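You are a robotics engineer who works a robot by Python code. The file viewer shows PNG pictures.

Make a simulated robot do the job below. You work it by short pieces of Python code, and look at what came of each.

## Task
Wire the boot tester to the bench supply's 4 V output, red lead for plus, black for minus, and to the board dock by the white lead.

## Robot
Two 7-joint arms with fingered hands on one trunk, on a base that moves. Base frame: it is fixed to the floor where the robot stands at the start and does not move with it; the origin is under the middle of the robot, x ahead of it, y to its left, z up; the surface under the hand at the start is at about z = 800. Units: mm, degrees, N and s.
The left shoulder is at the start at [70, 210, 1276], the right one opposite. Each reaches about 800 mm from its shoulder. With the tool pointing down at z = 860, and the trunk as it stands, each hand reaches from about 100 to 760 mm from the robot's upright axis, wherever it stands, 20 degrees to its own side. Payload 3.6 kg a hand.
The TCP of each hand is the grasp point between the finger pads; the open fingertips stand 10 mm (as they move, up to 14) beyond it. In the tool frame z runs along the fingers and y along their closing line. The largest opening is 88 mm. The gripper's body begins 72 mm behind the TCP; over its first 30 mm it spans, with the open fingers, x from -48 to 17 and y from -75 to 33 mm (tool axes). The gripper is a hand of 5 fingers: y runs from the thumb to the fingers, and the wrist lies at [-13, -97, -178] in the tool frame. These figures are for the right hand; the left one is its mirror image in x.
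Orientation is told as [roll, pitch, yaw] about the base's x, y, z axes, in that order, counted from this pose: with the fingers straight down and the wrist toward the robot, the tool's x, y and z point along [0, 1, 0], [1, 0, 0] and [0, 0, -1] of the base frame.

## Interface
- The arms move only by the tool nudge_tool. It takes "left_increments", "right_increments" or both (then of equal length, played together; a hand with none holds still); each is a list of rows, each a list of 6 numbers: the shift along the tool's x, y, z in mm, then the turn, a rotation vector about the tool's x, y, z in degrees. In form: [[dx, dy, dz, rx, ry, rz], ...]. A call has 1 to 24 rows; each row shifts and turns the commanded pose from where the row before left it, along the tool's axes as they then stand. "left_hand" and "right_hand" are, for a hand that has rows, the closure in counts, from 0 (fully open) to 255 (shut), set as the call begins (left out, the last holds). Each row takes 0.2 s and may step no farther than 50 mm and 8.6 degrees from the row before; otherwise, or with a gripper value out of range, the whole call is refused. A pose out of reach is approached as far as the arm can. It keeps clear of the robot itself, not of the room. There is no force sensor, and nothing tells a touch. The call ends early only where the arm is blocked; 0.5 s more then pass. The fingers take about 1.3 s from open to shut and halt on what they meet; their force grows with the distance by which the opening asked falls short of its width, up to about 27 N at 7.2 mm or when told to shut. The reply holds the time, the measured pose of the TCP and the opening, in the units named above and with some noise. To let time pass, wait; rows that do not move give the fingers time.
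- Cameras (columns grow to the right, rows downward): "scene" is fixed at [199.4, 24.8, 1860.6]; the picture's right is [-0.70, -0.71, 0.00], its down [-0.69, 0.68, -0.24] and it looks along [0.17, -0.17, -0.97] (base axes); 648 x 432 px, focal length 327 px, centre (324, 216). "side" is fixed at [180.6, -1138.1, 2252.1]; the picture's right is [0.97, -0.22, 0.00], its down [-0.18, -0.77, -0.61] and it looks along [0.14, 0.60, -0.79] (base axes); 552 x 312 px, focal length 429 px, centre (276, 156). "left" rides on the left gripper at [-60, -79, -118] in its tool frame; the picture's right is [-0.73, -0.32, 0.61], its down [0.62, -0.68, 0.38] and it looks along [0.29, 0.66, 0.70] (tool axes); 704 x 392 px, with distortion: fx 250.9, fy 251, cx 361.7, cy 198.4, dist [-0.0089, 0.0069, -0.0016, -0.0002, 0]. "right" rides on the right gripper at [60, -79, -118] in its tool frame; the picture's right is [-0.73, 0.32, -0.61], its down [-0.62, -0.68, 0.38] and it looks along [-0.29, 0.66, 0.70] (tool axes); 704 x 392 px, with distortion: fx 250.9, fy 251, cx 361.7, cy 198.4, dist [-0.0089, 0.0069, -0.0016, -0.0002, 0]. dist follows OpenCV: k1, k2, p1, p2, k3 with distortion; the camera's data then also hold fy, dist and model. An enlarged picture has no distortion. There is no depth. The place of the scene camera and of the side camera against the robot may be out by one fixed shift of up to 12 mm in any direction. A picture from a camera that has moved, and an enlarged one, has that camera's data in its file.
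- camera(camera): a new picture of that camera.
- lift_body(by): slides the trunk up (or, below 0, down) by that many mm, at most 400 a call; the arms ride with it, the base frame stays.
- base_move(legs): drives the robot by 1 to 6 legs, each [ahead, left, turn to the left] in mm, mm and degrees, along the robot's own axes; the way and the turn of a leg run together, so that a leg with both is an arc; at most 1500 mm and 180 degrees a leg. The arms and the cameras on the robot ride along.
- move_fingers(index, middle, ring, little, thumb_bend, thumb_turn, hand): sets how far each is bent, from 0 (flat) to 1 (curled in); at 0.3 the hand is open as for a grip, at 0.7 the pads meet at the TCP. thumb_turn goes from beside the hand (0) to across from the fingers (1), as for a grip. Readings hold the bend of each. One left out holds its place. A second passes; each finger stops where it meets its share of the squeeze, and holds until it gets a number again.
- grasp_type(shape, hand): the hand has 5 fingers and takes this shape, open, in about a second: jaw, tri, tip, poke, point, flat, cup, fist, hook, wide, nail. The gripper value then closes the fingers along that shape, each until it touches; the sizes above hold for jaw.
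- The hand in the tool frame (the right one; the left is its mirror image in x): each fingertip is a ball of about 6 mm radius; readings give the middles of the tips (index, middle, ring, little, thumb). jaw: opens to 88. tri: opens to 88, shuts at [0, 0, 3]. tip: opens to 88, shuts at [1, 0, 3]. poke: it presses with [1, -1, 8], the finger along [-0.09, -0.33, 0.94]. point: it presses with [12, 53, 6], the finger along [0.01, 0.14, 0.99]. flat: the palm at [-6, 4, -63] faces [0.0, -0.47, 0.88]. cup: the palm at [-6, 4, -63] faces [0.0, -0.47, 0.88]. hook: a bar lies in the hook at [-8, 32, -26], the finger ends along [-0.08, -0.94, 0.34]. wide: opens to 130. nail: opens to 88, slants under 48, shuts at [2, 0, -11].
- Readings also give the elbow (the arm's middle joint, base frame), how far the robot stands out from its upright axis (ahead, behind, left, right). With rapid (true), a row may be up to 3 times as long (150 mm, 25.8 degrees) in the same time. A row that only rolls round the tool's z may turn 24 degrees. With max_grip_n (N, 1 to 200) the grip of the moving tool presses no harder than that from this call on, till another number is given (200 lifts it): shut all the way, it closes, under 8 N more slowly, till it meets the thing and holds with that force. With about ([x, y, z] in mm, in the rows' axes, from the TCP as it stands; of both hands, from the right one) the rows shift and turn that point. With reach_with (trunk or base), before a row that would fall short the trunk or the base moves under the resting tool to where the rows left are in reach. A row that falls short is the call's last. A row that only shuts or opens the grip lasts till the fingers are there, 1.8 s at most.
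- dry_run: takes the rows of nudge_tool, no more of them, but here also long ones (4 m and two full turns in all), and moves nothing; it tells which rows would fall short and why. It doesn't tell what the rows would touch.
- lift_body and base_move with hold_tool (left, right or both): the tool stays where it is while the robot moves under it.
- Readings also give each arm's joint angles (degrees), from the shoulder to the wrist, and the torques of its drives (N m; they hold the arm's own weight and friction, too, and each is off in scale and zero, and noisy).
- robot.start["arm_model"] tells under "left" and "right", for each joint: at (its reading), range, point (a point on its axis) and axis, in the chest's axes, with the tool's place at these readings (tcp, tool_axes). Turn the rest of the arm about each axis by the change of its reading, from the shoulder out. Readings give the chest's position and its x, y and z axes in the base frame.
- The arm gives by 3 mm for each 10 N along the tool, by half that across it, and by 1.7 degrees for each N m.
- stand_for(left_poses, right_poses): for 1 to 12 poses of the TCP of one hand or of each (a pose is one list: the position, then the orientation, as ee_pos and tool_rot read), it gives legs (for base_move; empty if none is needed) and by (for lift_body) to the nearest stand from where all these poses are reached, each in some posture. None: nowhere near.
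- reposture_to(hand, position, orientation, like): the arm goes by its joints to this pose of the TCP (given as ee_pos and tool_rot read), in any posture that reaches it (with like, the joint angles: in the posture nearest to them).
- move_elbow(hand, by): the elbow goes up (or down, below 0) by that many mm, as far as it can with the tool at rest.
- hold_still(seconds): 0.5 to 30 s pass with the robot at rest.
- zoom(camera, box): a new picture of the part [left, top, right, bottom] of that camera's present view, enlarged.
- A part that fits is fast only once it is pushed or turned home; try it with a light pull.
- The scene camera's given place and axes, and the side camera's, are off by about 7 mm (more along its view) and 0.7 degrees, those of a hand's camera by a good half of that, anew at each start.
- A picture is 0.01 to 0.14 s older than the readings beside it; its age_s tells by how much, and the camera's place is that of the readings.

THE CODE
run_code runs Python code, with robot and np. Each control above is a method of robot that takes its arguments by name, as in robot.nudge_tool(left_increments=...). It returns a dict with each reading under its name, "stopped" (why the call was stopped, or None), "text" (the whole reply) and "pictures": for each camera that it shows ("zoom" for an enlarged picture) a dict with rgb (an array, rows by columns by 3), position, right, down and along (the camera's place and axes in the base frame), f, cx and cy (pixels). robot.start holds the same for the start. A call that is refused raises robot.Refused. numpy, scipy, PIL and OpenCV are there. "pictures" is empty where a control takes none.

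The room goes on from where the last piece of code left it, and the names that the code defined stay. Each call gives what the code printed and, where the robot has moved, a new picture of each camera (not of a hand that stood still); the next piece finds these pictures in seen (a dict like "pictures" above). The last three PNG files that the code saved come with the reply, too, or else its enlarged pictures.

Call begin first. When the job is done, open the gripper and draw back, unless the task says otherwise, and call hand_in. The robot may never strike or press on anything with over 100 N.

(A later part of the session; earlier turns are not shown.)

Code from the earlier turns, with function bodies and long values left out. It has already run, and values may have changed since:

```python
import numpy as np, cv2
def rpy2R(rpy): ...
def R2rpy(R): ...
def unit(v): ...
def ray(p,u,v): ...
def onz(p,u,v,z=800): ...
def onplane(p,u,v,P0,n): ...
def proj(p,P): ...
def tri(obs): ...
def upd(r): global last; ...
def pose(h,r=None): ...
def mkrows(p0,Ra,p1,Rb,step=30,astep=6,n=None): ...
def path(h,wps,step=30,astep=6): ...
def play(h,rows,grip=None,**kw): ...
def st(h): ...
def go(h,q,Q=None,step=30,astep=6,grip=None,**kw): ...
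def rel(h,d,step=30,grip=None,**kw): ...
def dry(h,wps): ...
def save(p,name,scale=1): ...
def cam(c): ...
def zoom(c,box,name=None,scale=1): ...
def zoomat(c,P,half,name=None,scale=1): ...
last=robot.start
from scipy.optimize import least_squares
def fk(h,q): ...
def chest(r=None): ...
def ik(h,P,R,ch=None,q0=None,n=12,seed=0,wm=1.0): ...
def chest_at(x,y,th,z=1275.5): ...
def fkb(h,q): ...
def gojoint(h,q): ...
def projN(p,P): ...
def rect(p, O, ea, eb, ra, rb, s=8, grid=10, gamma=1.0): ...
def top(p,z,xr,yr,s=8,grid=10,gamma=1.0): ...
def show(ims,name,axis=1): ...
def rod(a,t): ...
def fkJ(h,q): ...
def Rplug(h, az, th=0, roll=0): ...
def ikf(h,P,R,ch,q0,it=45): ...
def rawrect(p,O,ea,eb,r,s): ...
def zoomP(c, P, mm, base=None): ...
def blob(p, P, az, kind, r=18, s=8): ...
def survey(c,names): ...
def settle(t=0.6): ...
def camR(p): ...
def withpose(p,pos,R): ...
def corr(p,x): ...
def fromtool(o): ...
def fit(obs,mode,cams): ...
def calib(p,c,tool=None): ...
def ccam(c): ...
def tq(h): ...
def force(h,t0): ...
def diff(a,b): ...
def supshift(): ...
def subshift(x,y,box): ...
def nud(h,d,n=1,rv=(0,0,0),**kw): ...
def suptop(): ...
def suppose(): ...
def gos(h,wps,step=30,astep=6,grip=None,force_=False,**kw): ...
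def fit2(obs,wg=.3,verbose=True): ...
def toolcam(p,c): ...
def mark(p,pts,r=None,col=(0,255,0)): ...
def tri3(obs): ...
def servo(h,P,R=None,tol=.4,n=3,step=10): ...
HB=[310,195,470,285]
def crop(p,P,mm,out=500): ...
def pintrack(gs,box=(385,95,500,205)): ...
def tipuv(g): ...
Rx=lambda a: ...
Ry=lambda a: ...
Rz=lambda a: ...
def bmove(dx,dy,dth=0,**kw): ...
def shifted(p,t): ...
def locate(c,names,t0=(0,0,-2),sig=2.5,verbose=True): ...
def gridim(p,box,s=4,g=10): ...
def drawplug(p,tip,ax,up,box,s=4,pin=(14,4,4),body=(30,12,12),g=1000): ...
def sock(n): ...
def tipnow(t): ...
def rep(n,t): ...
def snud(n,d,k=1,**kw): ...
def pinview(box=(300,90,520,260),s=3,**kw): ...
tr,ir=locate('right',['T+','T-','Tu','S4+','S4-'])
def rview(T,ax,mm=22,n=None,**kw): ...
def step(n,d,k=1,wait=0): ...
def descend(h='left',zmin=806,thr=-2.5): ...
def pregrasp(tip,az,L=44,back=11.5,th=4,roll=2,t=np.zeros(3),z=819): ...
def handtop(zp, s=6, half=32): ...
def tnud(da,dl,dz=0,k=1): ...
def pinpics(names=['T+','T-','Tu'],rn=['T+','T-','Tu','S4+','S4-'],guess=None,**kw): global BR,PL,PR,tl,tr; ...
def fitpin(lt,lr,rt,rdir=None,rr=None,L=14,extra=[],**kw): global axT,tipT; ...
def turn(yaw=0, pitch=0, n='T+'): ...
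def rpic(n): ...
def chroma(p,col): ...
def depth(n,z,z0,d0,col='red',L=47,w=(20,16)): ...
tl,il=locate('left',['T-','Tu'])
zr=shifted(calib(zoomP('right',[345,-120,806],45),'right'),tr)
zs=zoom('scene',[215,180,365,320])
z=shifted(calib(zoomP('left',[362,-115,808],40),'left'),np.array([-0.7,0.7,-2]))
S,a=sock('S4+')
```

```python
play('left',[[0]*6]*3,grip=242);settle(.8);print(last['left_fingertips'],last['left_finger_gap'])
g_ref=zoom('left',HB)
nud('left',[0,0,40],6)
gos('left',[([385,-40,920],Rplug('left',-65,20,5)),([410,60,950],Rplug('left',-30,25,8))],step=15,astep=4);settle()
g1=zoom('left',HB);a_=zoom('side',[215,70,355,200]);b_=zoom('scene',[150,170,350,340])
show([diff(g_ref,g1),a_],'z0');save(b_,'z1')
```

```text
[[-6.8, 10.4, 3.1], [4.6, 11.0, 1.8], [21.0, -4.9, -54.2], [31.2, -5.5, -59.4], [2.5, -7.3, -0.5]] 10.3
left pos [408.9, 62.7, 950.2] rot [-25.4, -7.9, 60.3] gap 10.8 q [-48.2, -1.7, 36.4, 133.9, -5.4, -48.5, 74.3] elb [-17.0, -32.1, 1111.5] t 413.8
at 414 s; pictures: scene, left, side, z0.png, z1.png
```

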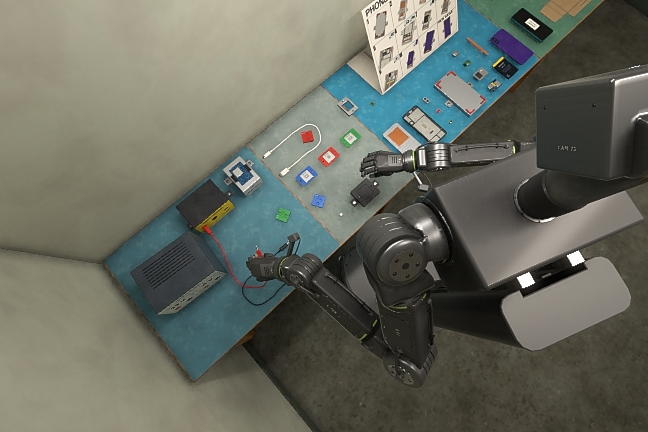

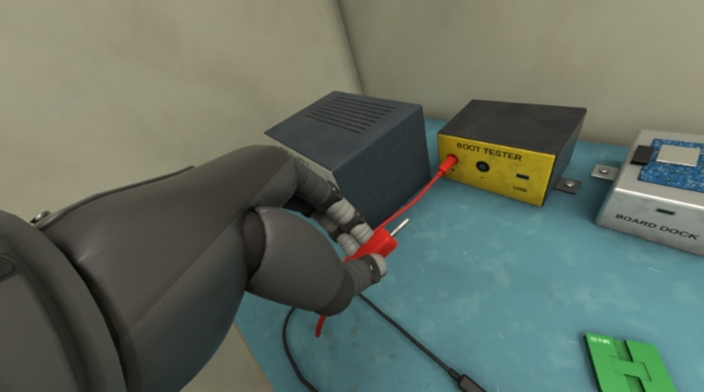

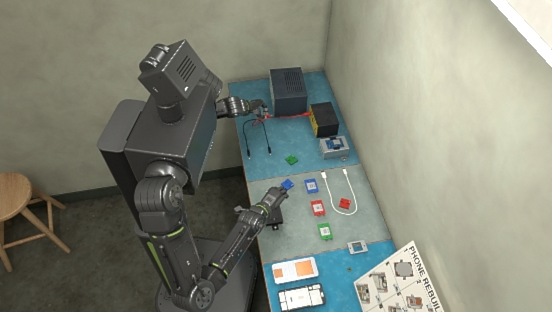

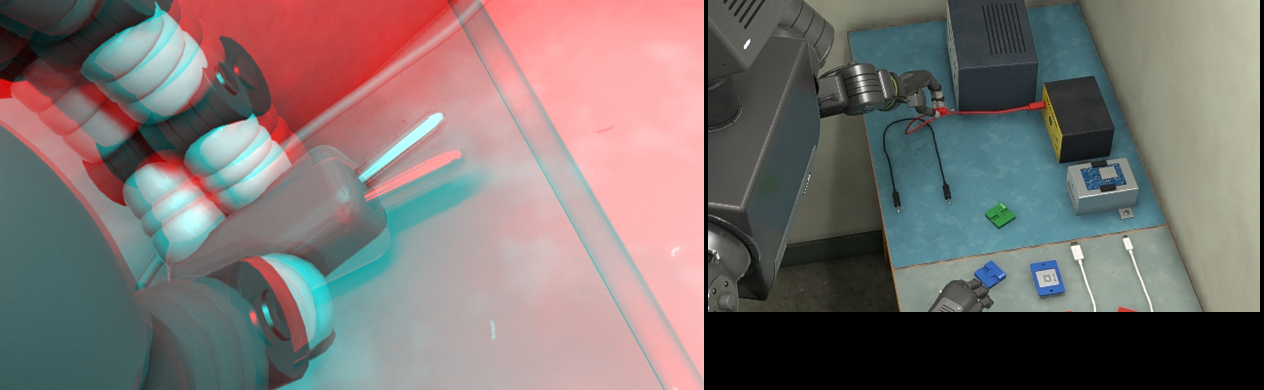

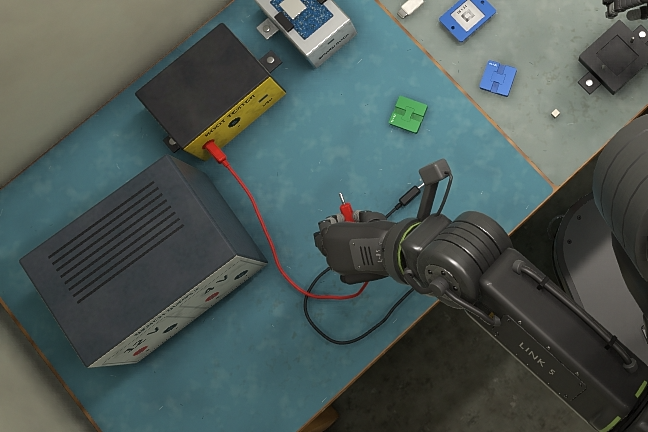

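```python
gos('left',[([405,170,930],Rplug('left',-15,20,8)),([395,245,880],Rplug('left',-6,10,8))],step=15,astep=4);settle()
bmove(-35,85,14,hold_tool='left');st('left');st('right')
g1=zoom('left',HB);a_=zoom('side',[215,70,355,200]);b_=zoom('scene',[130,190,330,360]);print(last['left_fingertips'])
show([diff(g_ref,g1),a_],'z0');save(b_,'z1')
```

```text
left pos [394.2, 245.7, 882.7] rot [-10.0, -8.3, 84.1] gap 8.4 q [-38.4, 15.6, 45.0, 103.1, -7.2, -62.7, 85.0] elb [64.0, 36.3, 1090.8] t 418.9
base [-1.7, -203.8, -8.2]
left pos [394.9, 244.2, 881.6] rot [-9.8, -8.0, 84.2] gap 7.2 q [-17.1, 13.8, 20.5, 106.7, -24.1, -76.6, 83.5] elb [46.4, 85.4, 1044.3] t 424.3
right pos [333.6, -165.5, 942.0] rot [-0.1, -32.8, 59.2] gap 18.2 q [17.6, 32.8, -71.2, 112.9, 15.8, -17.7, 11.8] elb [107.3, -575.6, 1076.3] t 424.3
[[-6.9, 10.1, 3.4], [7.2, 9.9, 2.6], [20.3, -3.7, -55.1], [31.2, -5.5, -59.4], [-1.2, -7.7, 1.3]]
at 424 s; pictures: scene, right, left, side, z0.png, z1.png
```

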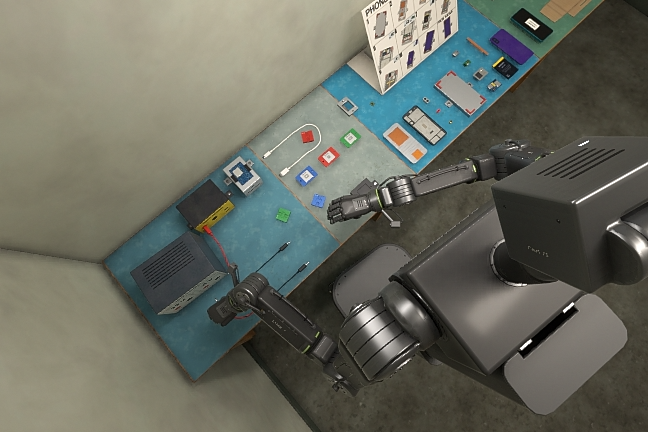

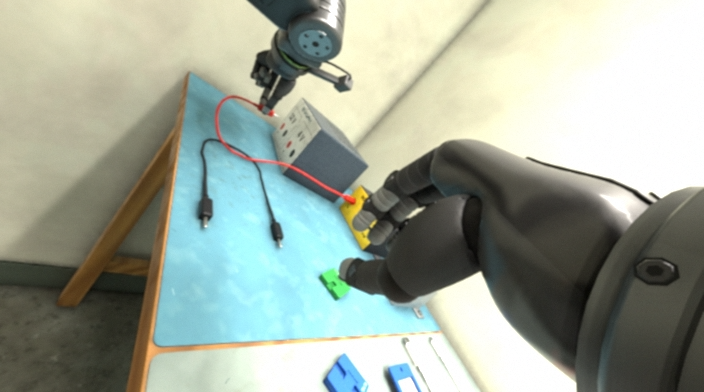

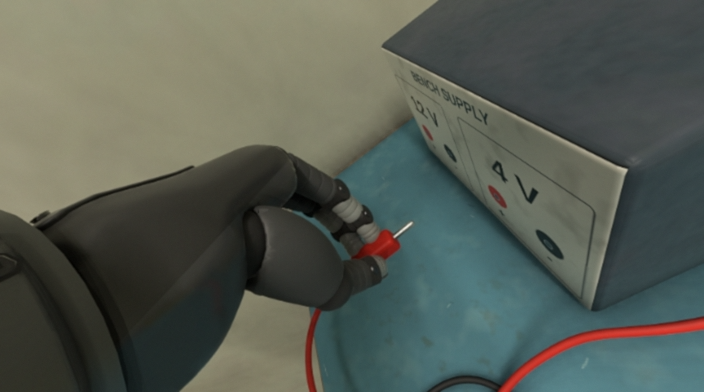

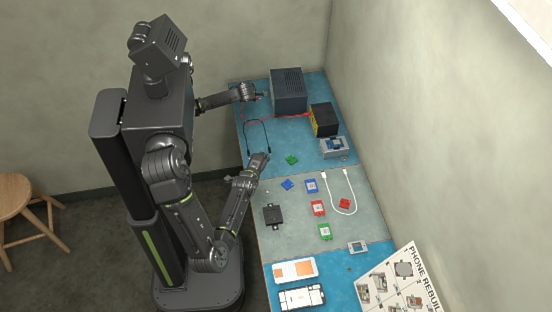

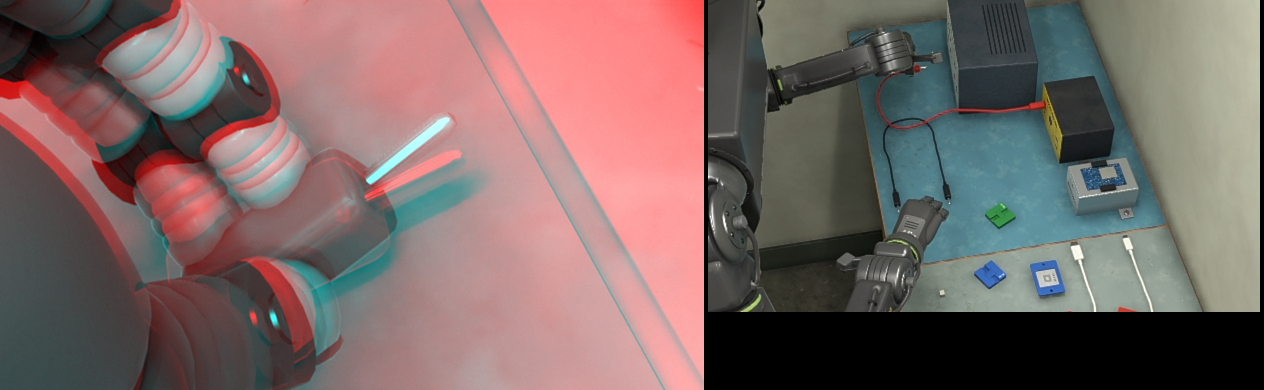

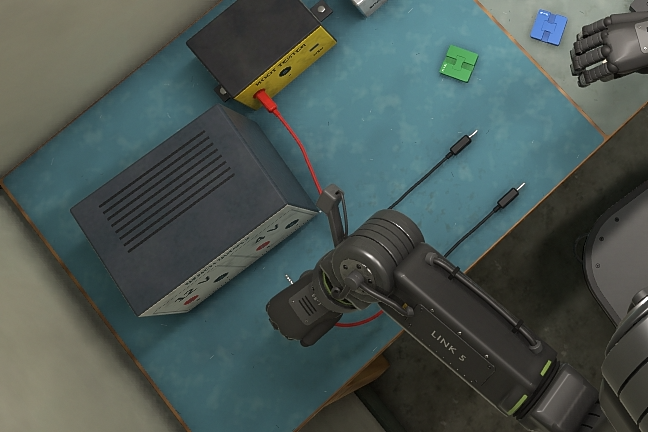

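```python
gos('right',[([385,10,880],[0,-38,58])],step=25)
S,a=sock('S4+');RT=Rplug('left',-5.8,5,8);tipT=np.array([-31.5,0,2.]);axT=np.array([-1,0,0.])
gos('left',[(S-a*62-RT@tipT-np.array([-1,1,-2]),RT)],step=10,astep=4);settle(1)
SN=['S4+','S4-','S12+','S12-']
pinpics(SN,SN+['T-','Tu']);rep('S4+',tl);print(last['left_fingertips'],last['left_finger_gap'])
```

```text
right pos [386.2, 10.0, 878.8] rot [0.4, -38.1, 57.8] gap 18.2 q [17.3, -3.8, -70.5, 68.0, 8.1, -2.7, 7.7] elb [143.2, -388.4, 1046.5] t 426.9
left pos [388.8, 259.8, 844.2] rot [-4.9, -7.8, 83.9] gap 8.0 q [-13.9, 12.8, 21.6, 97.2, -26.5, -73.0, 81.5] elb [64.0, 79.6, 1040.3] t 428.9
left offset [-0.65  0.92 -1.83] used ['S4+', 'S4-', 'S12+', 'S12-'] res [ 0.    0.06 -0.03 -0.   -0.02 -0.06  0.05 -0.  ] sd [0.1  0.13 0.17]
right offset [-1.53 -0.7   0.27] used ['S4+', 'S4-', 'S12+', 'S12-'] res [-0.06  0.03 -0.13  0.12  0.13 -0.11  0.05 -0.04] sd [0.53 0.84 0.2 ]
model tip/root px L [454.48 132.34] [368.77 196.14] R [403.5  226.12] [345.74 193.38]
tip vs S4+ : along -61.29 left -1.37 up -0.18 | axis yaw -1.0 pitch 4.8
[[-6.9, 10.1, 3.4], [7.4, 9.0, 3.9], [20.3, -3.7, -55.1], [31.2, -5.5, -59.4], [-0.7, -6.4, 1.9]] 8.0
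at 430 s; pictures: scene, right, left, side, z0.png
```

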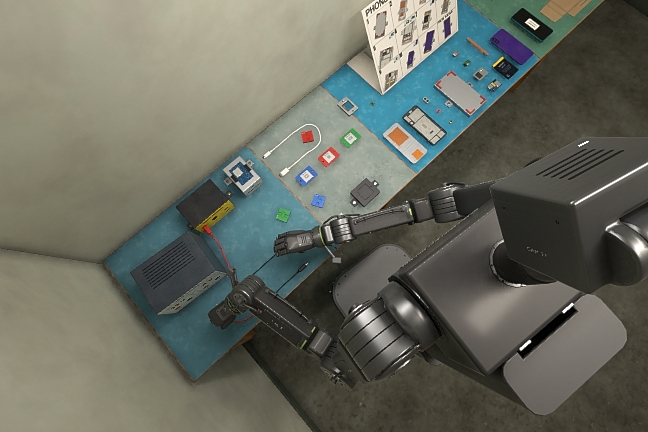

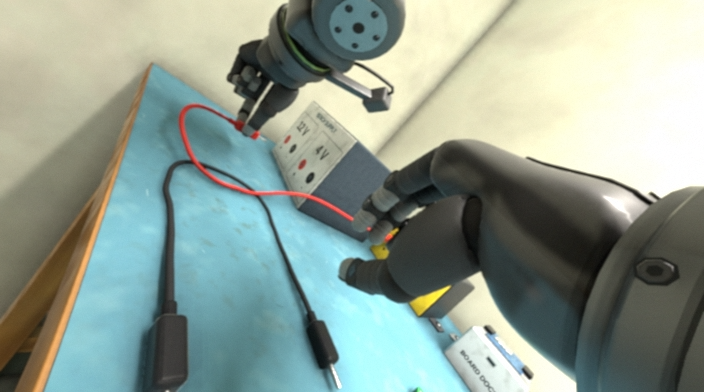

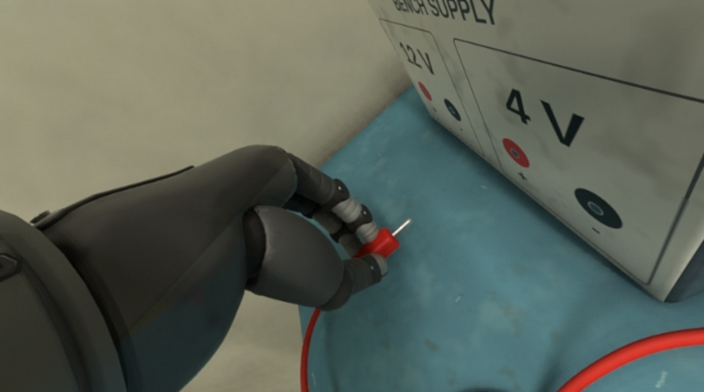

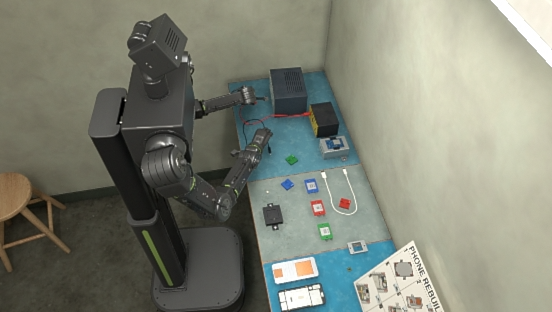

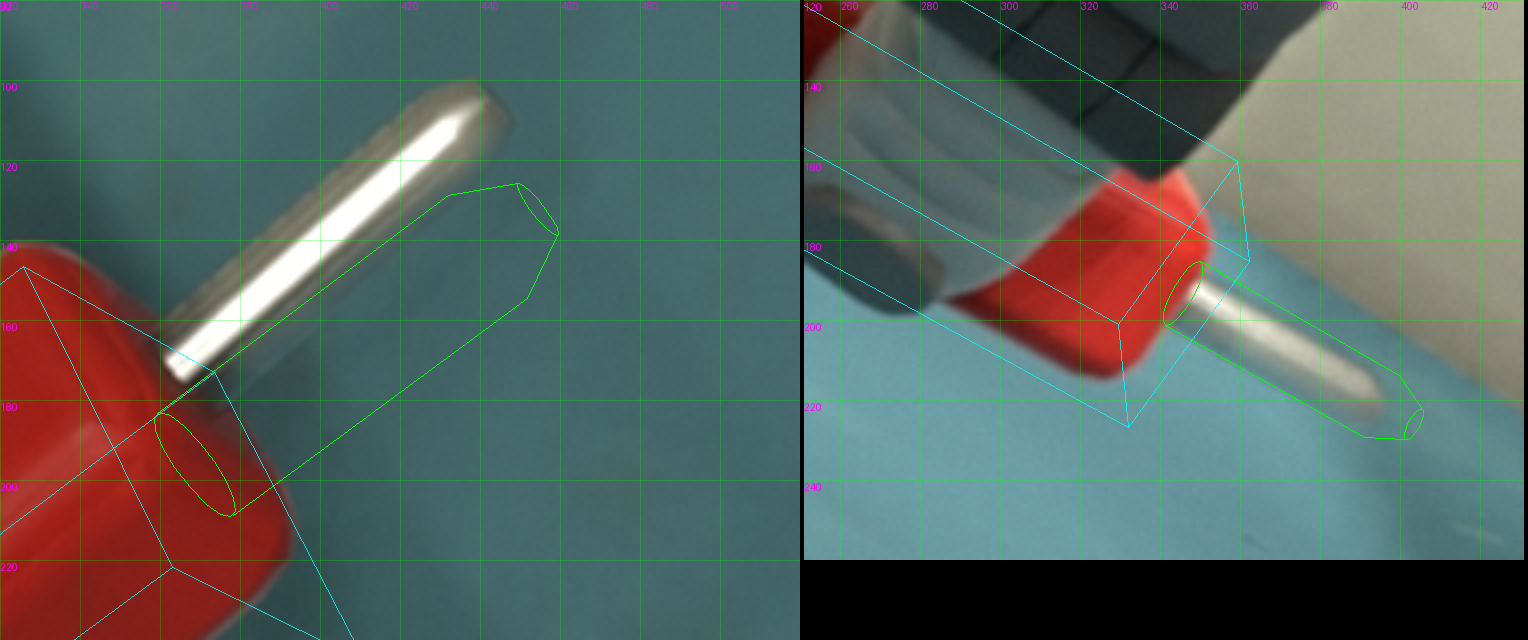

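```python
fitpin((442.5,105.5),(366.5,172),(394.5,222),rr=(343,193.5));rep('S4+',tl)
```

```text
tipT [-31.59   5.96   4.69] axT [-98.95  13.27   5.67] res [ 1.15 -1.37 -0.94  1.67  0.84  0.66 -1.53 -1.39]
tip vs S4+ : along -60.93 left 4.90 up -2.02 | axis yaw 7.0 pitch 2.6
at 430 s; pictures: z0.png
```

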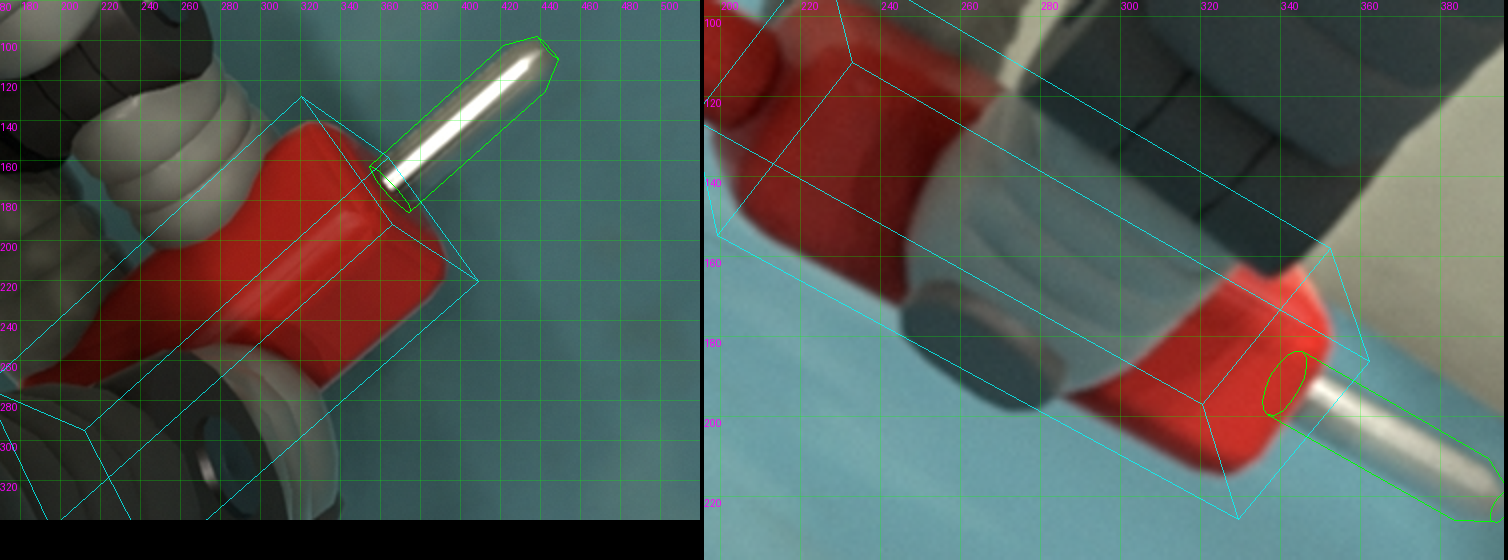

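```python
turn(-7,-2,'S4+');snud('S4+',[16,-4.9,2],3);settle(1)
pinpics(SN,SN+['T-','Tu']);rep('S4+',tl);print(last['left_fingertips'],last['left_finger_gap']);st('left')
```

```text
left offset [-1.46  1.95 -2.73] used ['S4+', 'S4-', 'S12-'] res [-0.03  0.03 -0.01  0.01  0.04 -0.04] sd [0.13 0.19 0.26]
right offset [-1.53 -0.75  0.25] used ['S4+', 'S4-', 'S12+', 'S12-'] res [-0.06  0.03 -0.12  0.12  0.12 -0.11  0.05 -0.04] sd [0.53 0.84 0.2 ]
model tip/root px L [443.79 103.96] [365.09 174.5 ] R [397.24 225.75] [346.39 192.35]
tip vs S4+ : along -46.68 left 1.44 up 1.05 | axis yaw 0.1 pitch 0.8
[[-7.8, 9.9, 3.6], [7.3, 10.2, 3.3], [20.3, -3.7, -55.1], [31.2, -5.5, -59.4], [0.2, -6.8, 2.3]] 8.5
left pos [403.5, 257.5, 848.1] rot [-3.0, -8.0, 76.7] gap 8.5 q [-14.0, 15.1, 20.1, 97.2, -23.7, -71.1, 76.2] elb [66.2, 93.1, 1043.5] t 433.1
at 433 s; pictures: scene, left, side, z0.png
```

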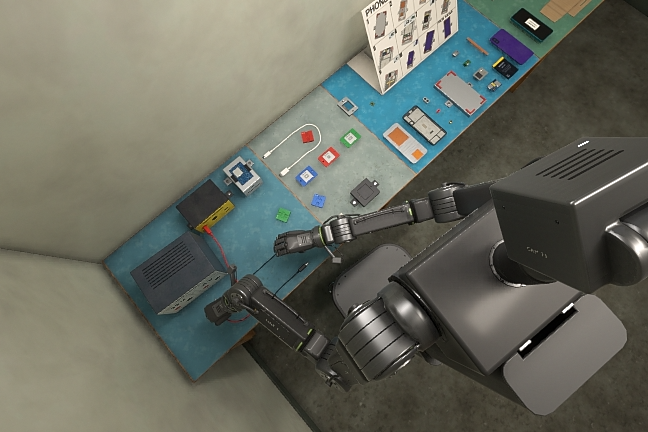

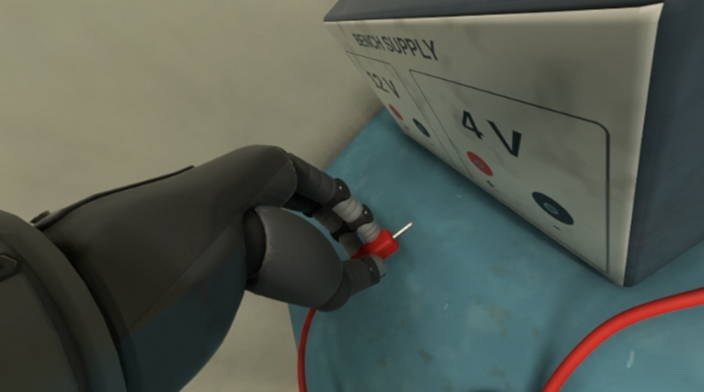

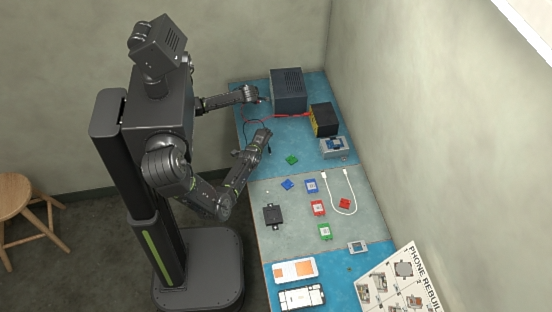

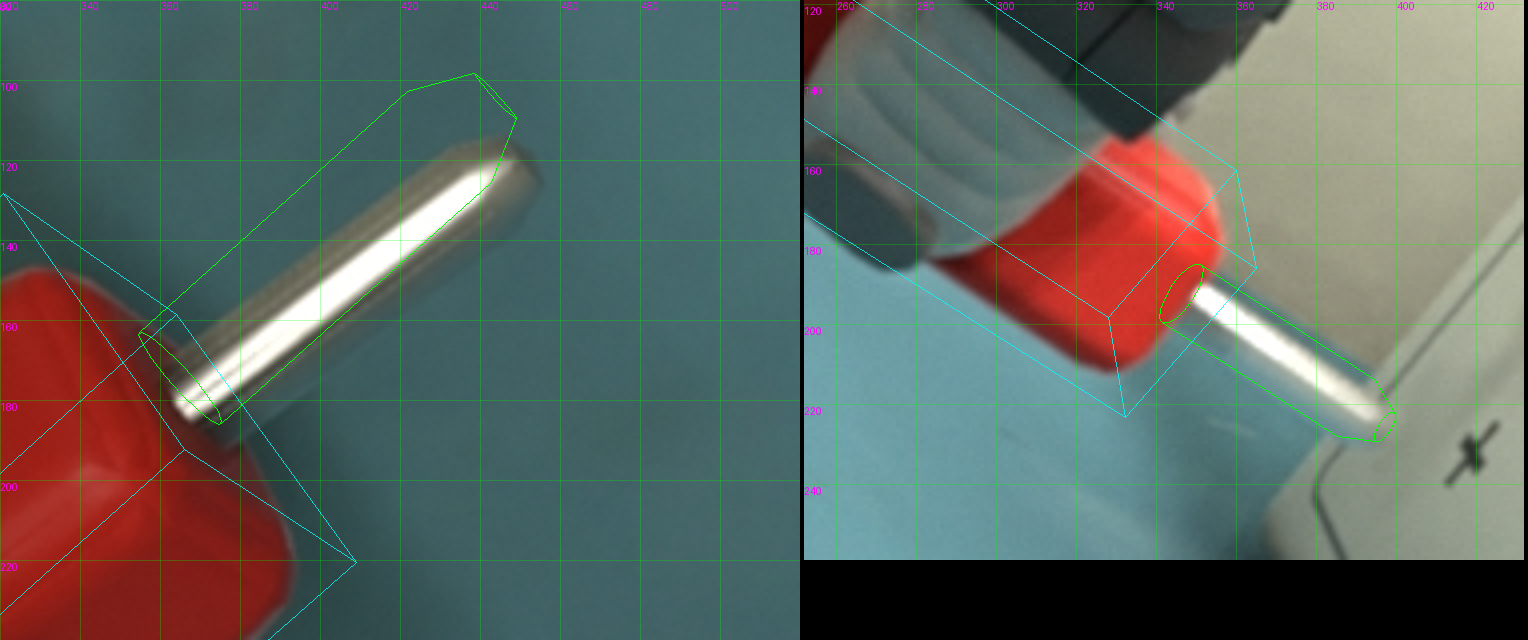

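```python
def track2d(g,g0,box,col='red'):
    A=chroma(g0,col)['rgb'][:,:,0].astype(np.float32);B=chroma(g,col)['rgb'][:,:,0].astype(np.float32)
    m=np.zeros(A.shape,np.uint8);m[box[1]:box[3],box[0]:box[2]]=255
    W=np.eye(2,3,dtype=np.float32)
    for bl in(15,5):
        _,W=cv2.findTransformECC(B,A,W,cv2.MOTION_EUCLIDEAN,(3,60,1e-5),m,bl)
    return cv2.invertAffineTransform(W)
play('left',[[0]*6]*3,grip=255);gs=[]
for i in range(6):
    settle(1);gs.append(zoom('left',HB));print(np.array(last['left_fingertips'])[[0,1,4]].ravel(),last['left_finger_gap'])
show([np.hstack([gridim(g,(180,60,520,330),1,40) for g in gs[:3]]),np.hstack([gridim(g,(180,60,520,330),1,40) for g in gs[3:]])],'z0',0)
```

```text
[-4.6  9.9  2.8  7.8  7.6  1.1 -2.1 -7.3  0.8] 6.4
[-1.6 10.4  2.6  7.8  7.6  1.1 -1.5 -7.4  1.2] 6.7
[-7.8  6.1  2.9  7.1 12.5  3.8  6.1 -5.7  0. ] 5.0
[-8.5 10.2  3.4  7.8  8.9  2.4 -2.4 -5.7  0.6] 6.1
[-10.2   9.1   2.2   6.9  10.8   2.9  -2.2  -5.9   1.3] 5.6
[ -4.5  11.8   3.5   8.    0.8  -0.5 -14.   -0.8  -1.2] 5.2
at 440 s; pictures: scene, side, z0.png
```

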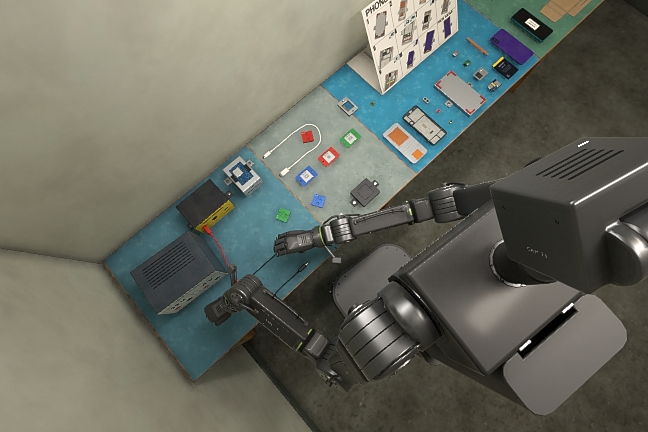

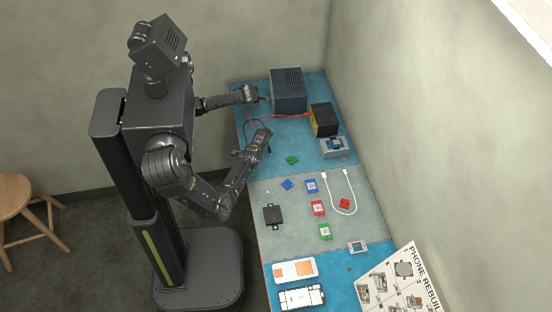

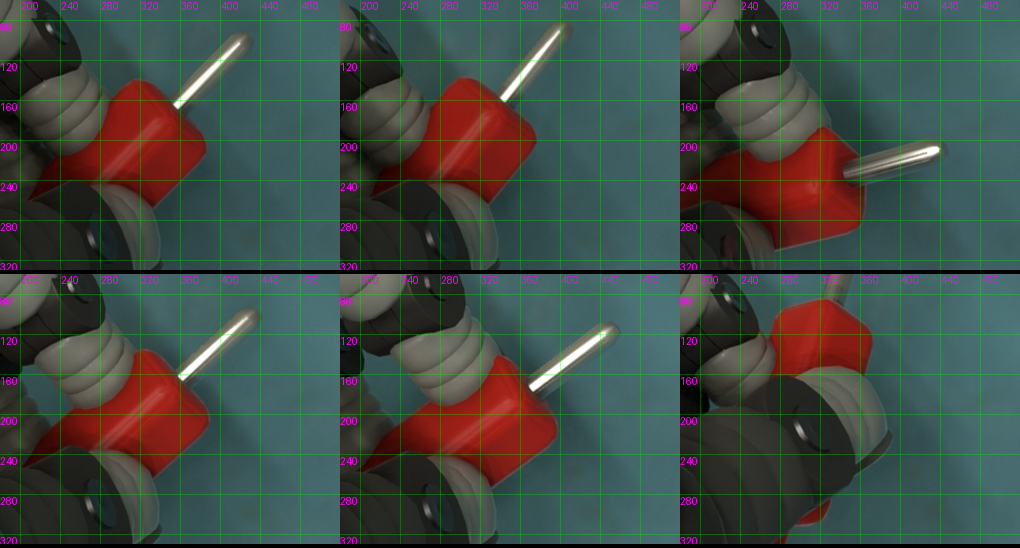

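```python
P,R=pose('left')
play('left',mkrows(P,R,np.array([400,256,818.]),R,n=4),grip=236);print(np.array(last['left_fingertips'])[[0,1,4]].ravel(),last['left_finger_gap']);st('left')
show([zoom('left',[270,160,490,300]),zoomP('right',[405,256,815],30)],'z0')
```

```text
[ -6.1   6.9   3.3   6.9   9.    3.8   0.9 -11.6   2.5] 5.9
left pos [399.4, 256.8, 819.7] rot [-3.3, -8.4, 76.7] gap 5.9 q [-13.4, 14.0, 19.4, 91.6, -26.2, -66.1, 79.3] elb [67.2, 81.4, 1045.3] t 443.6
at 444 s; pictures: scene, left, side, z0.png
```

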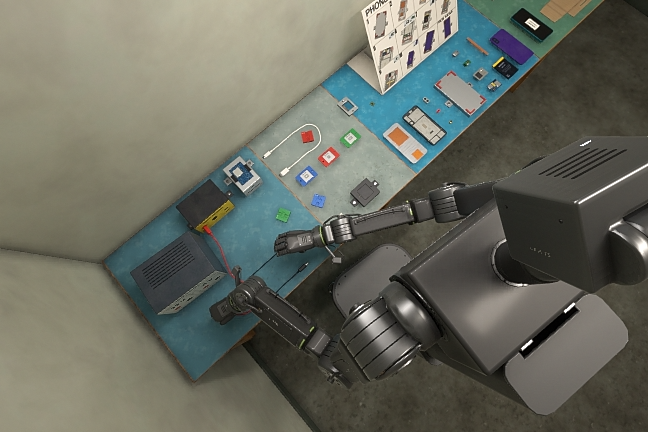

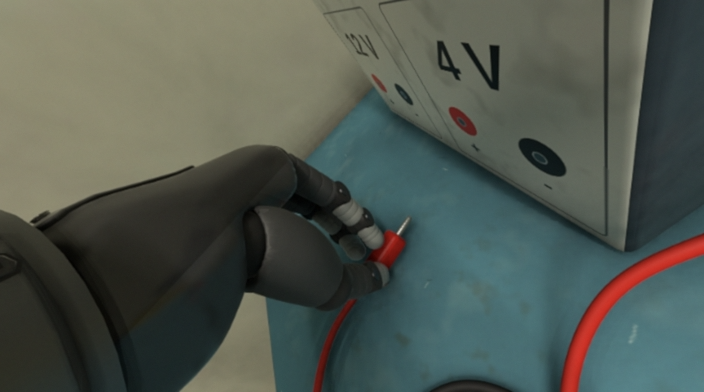

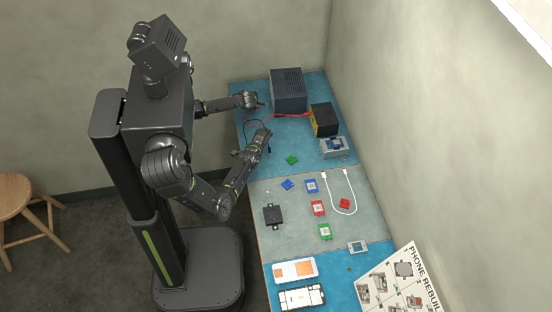

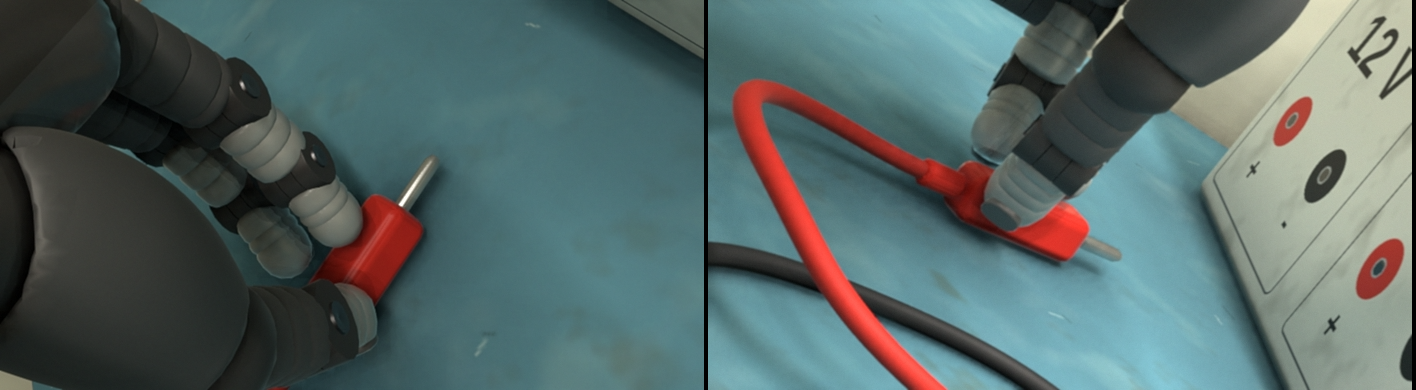

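```python
nud('left',[0,0,-4],2)
play('left',[[0]*6]*3,grip=175);settle()
gos('left',[([385,256,838],Rplug('left',-3,5,2))],step=10);settle()
t,il=locate('left',SN)
z=shifted(calib(zoomP('left',[410,258,806],40),'left'),t)
show([z,top(z,806,[370,450],[230,290],8,5,.7)],'z0')
```

```text
left pos [383.4, 256.8, 837.4] rot [-4.9, -1.8, 86.8] gap 25.8 q [-12.6, 11.8, 25.0, 96.8, -20.7, -75.1, 78.8] elb [69.7, 75.4, 1039.8] t 447.7
left offset [ 0.6   0.27 -2.89] used ['S4+', 'S4-', 'S12+', 'S12-'] res [-0.1   0.01  0.    0.05  0.1  -0.03  0.01 -0.05] sd [0.09 0.12 0.16]
at 448 s; pictures: scene, left, side, z0.png
```

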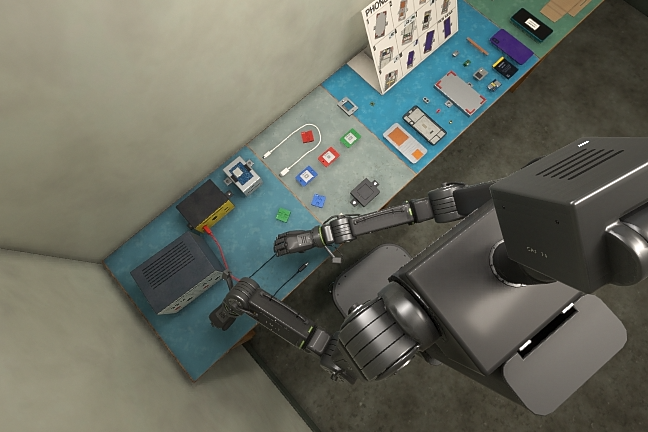

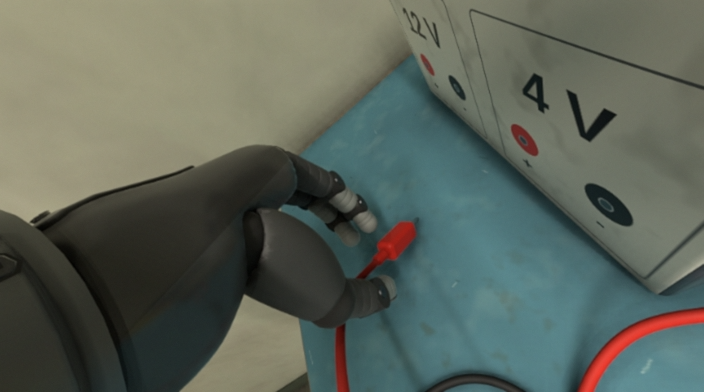

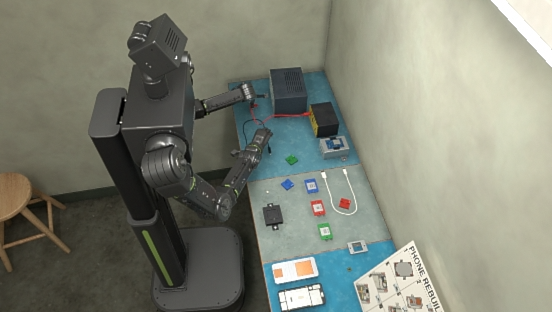

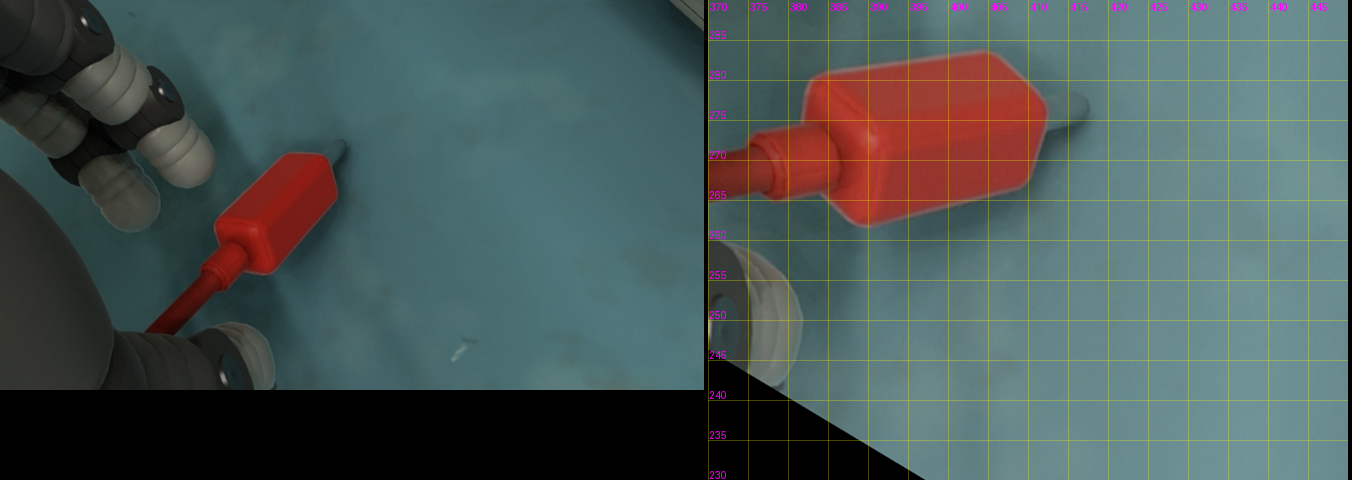

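```python
tr,ir=locate('right',SN)
zr=shifted(calib(zoomP('right',[400,262,815],30),'right'),tr);zw=shifted(calib(zoom('right',[130,70,400,230]),'right'),tr)
show([gridim(z,(170,110,400,320),3,20),gridim(zr,(230,100,470,290),3,20)],'z0');save(zw,'z1')
```

```text
right offset [ 0.86  0.26 -0.07] used ['S4+', 'S4-', 'S12+', 'S12-'] res [-0.02  0.02 -0.04  0.01  0.05 -0.03  0.01 -0.01] sd [0.53 0.84 0.2 ]
at 448 s; pictures: z0.png, z1.png
```

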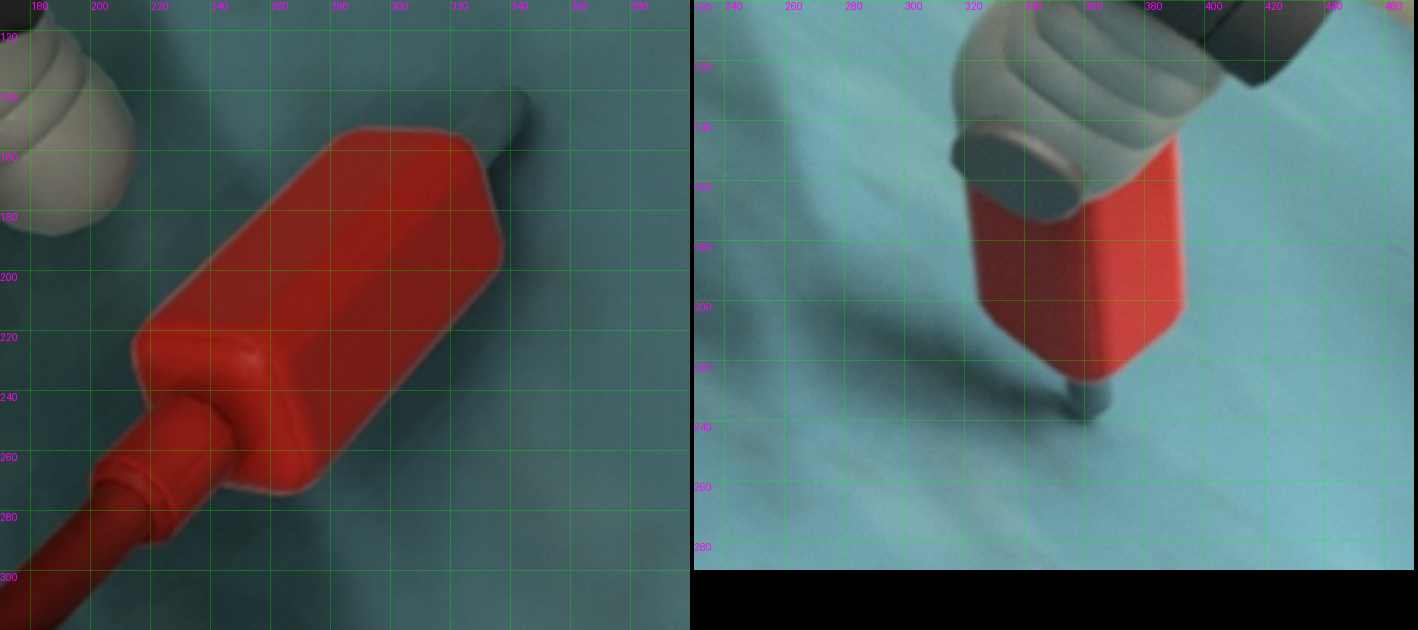

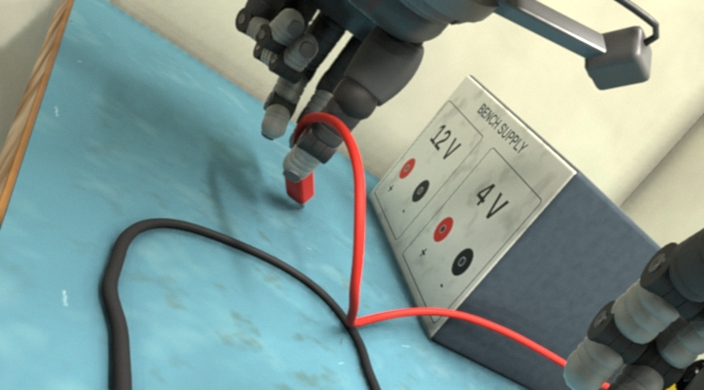

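```python
def fitfree(obs,dirs,T0,ax0):
    def res(x):
        T=x[:3];ax=unit(x[3:]);o=[np.linalg.norm(x[3:])-1]
        for p,dist,uv in obs: o+=list((proj(p,T-ax*dist)-uv)*np.linalg.norm(T-p['position'])/p['f']/.3)
        for p,ang in dirs:
            d=proj(p,T)-proj(p,T-ax*30);o.append(((np.degrees(np.arctan2(d[1],d[0]))-ang+180)%360-180)/1.5)
        return np.array(o)
    s=least_squares(res,np.r_[T0,ax0]);T=s.x[:3];ax=unit(s.x[3:])
    print('tip',T,'az %.1f el %.1f'%(np.degrees(np.arctan2(ax[1],ax[0])),np.degrees(np.arcsin(ax[2]))),'res',s.fun);return T,ax
T,ax=fitfree([(z,0,(340,145)),(zr,0,(361,239)),(z,44,(236,243))],[(zr,86)],[415,278,802],[.7,.3,-.6])
print('rear',T-44*ax)
show([drawplug(z,T,ax,np.array([0,-1,1.]),(170,110,400,320),3),drawplug(zr,T,ax,np.array([0,-1,1.]),(230,100,470,290),3)],'z0')
zs=zoom('side',[215,70,315,150]);zc=zoom('scene',[170,230,300,350]);show([zs,zc],'z1')
```

```text
tip [416.54 280.54 800.04] az 42.4 el -41.0 res [ 0.    2.53 -1.17 -0.96 -1.19 -0.74  0.76  1.61]
rear [392.02 258.16 828.92]
at 448 s; pictures: z0.png, z1.png
```

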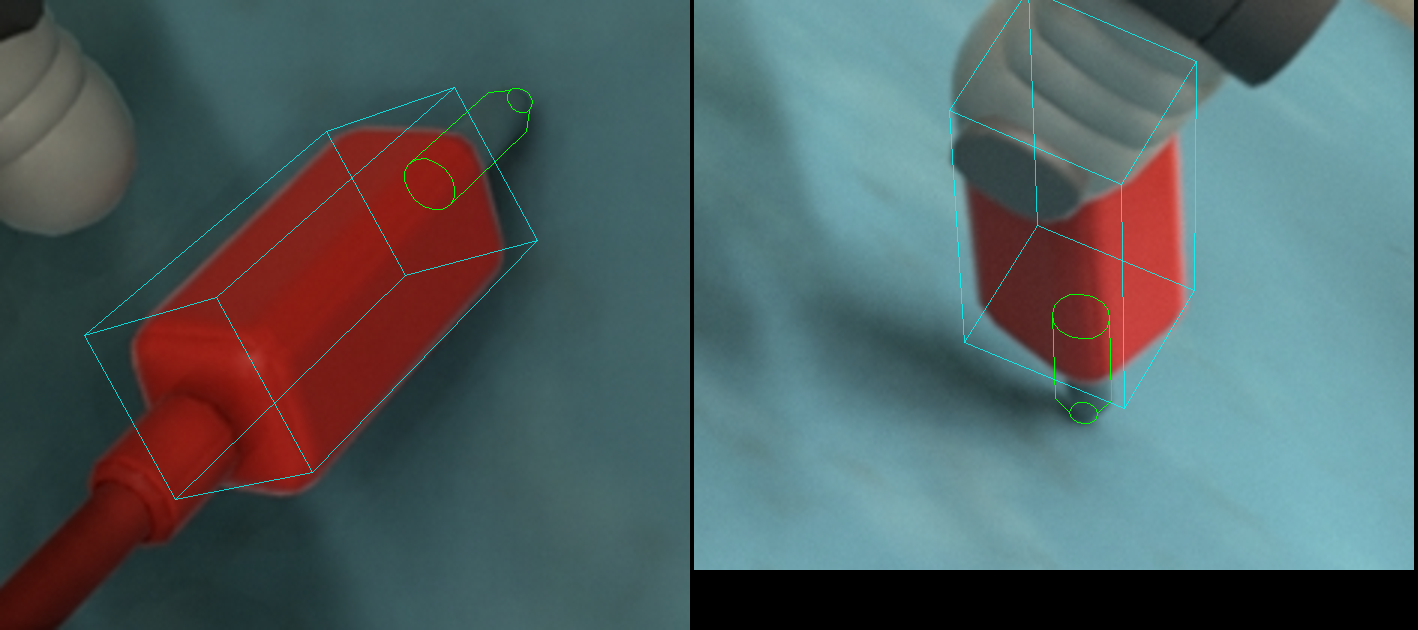

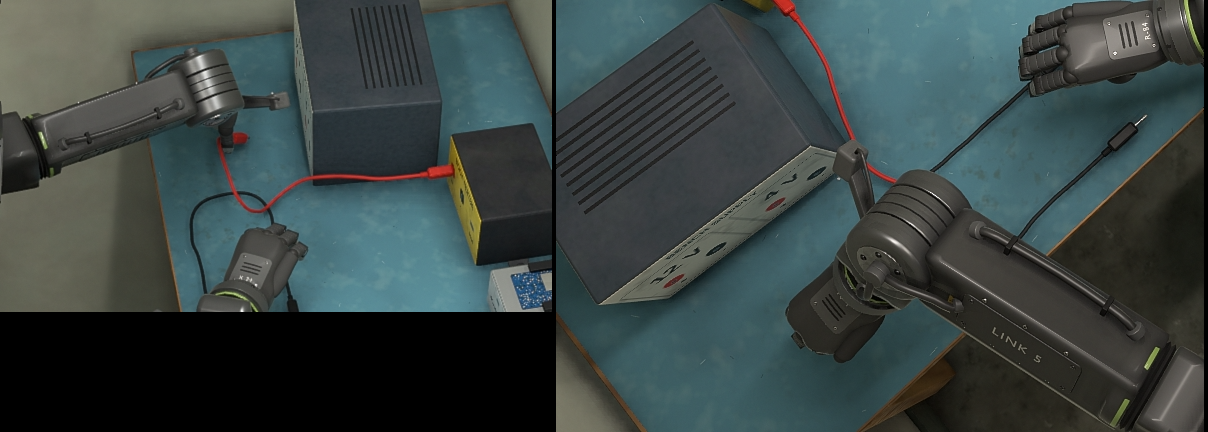

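```python
gos('left',[([399,261,830],Rplug('left',5,5,4))],step=5,astep=3);settle()
t,il=locate('left',SN)
z=shifted(calib(zoom('left',[290,180,470,320]),'left'),t);zr=shifted(calib(zoomP('right',[400,262,815],30),'right'),tr)
show([z,zr],'z0')
```

```text
left pos [399.9, 259.6, 829.1] rot [-5.1, -3.9, 94.9] gap 25.8 q [-6.2, 10.5, 24.5, 89.8, -28.0, -77.6, 85.6] elb [101.0, 60.5, 1037.5] t 449.6
left offset [-0.8   0.9  -2.37] used ['S4+', 'S4-', 'S12-'] res [-0.04  0.02  0.01 -0.01  0.03 -0.01] sd [0.08 0.12 0.21]
at 450 s; pictures: scene, left, side, z0.png
```

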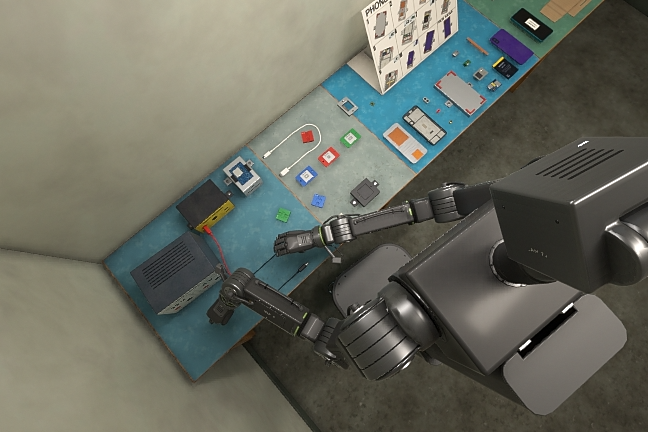

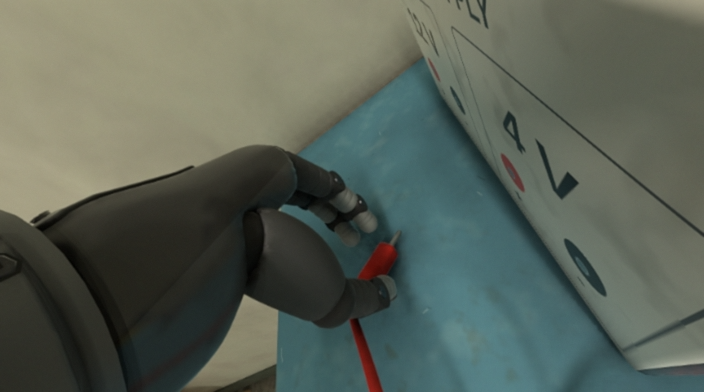

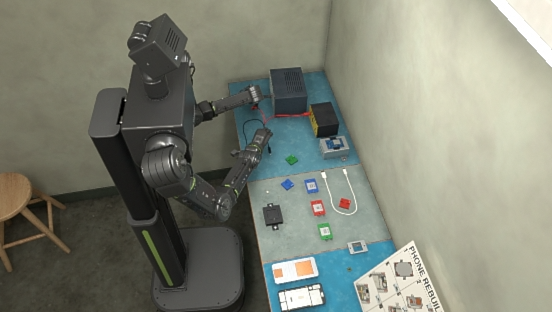

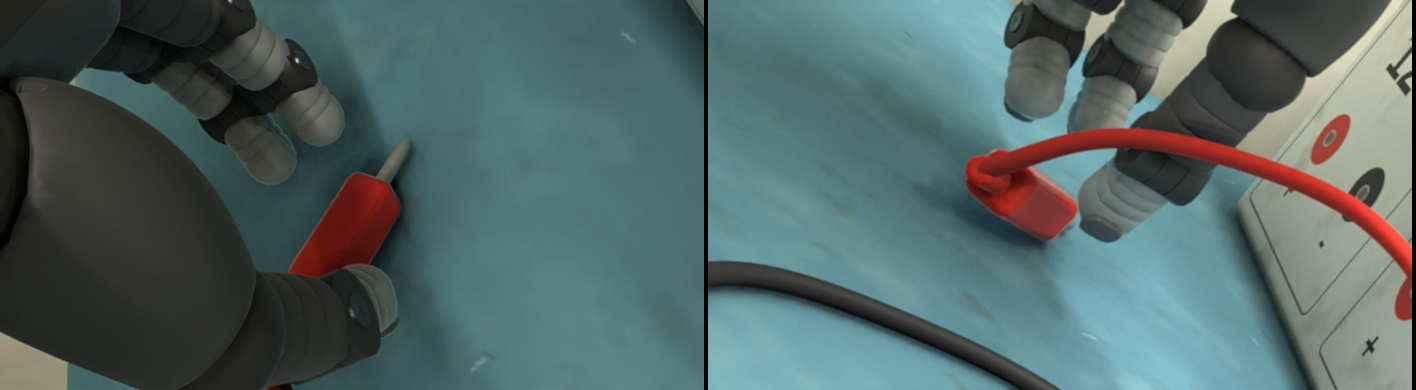

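```python
T,ax=fitfree([(z,0,(405,142)),(z,14,(381,181)),(zr,44,(289,180)),(zr,14,(346,220))],[(z,-57)],[415,275,802],[.8,.5,-.2])
print('rear',T-44*ax)
zw=shifted(calib(zoom('right',[130,70,400,230]),'right'),tr)
show([drawplug(z,T,ax,np.array([0,0,1.]),(250,110,450,320),3,g=20),drawplug(zr,T,ax,np.array([0,0,1.]),(230,100,420,290),3,g=20)],'z0')
zs=zoom('side',[215,70,315,150]);show([zs,zw],'z1')
```

```text
tip [416.58 281.94 802.58] az 43.9 el -14.2 res [ 0.    5.01 -2.35  0.85  3.46  0.8   0.84 -2.49 -5.82 -0.51]
rear [385.85 252.35 813.35]
at 450 s; pictures: z0.png, z1.png
```

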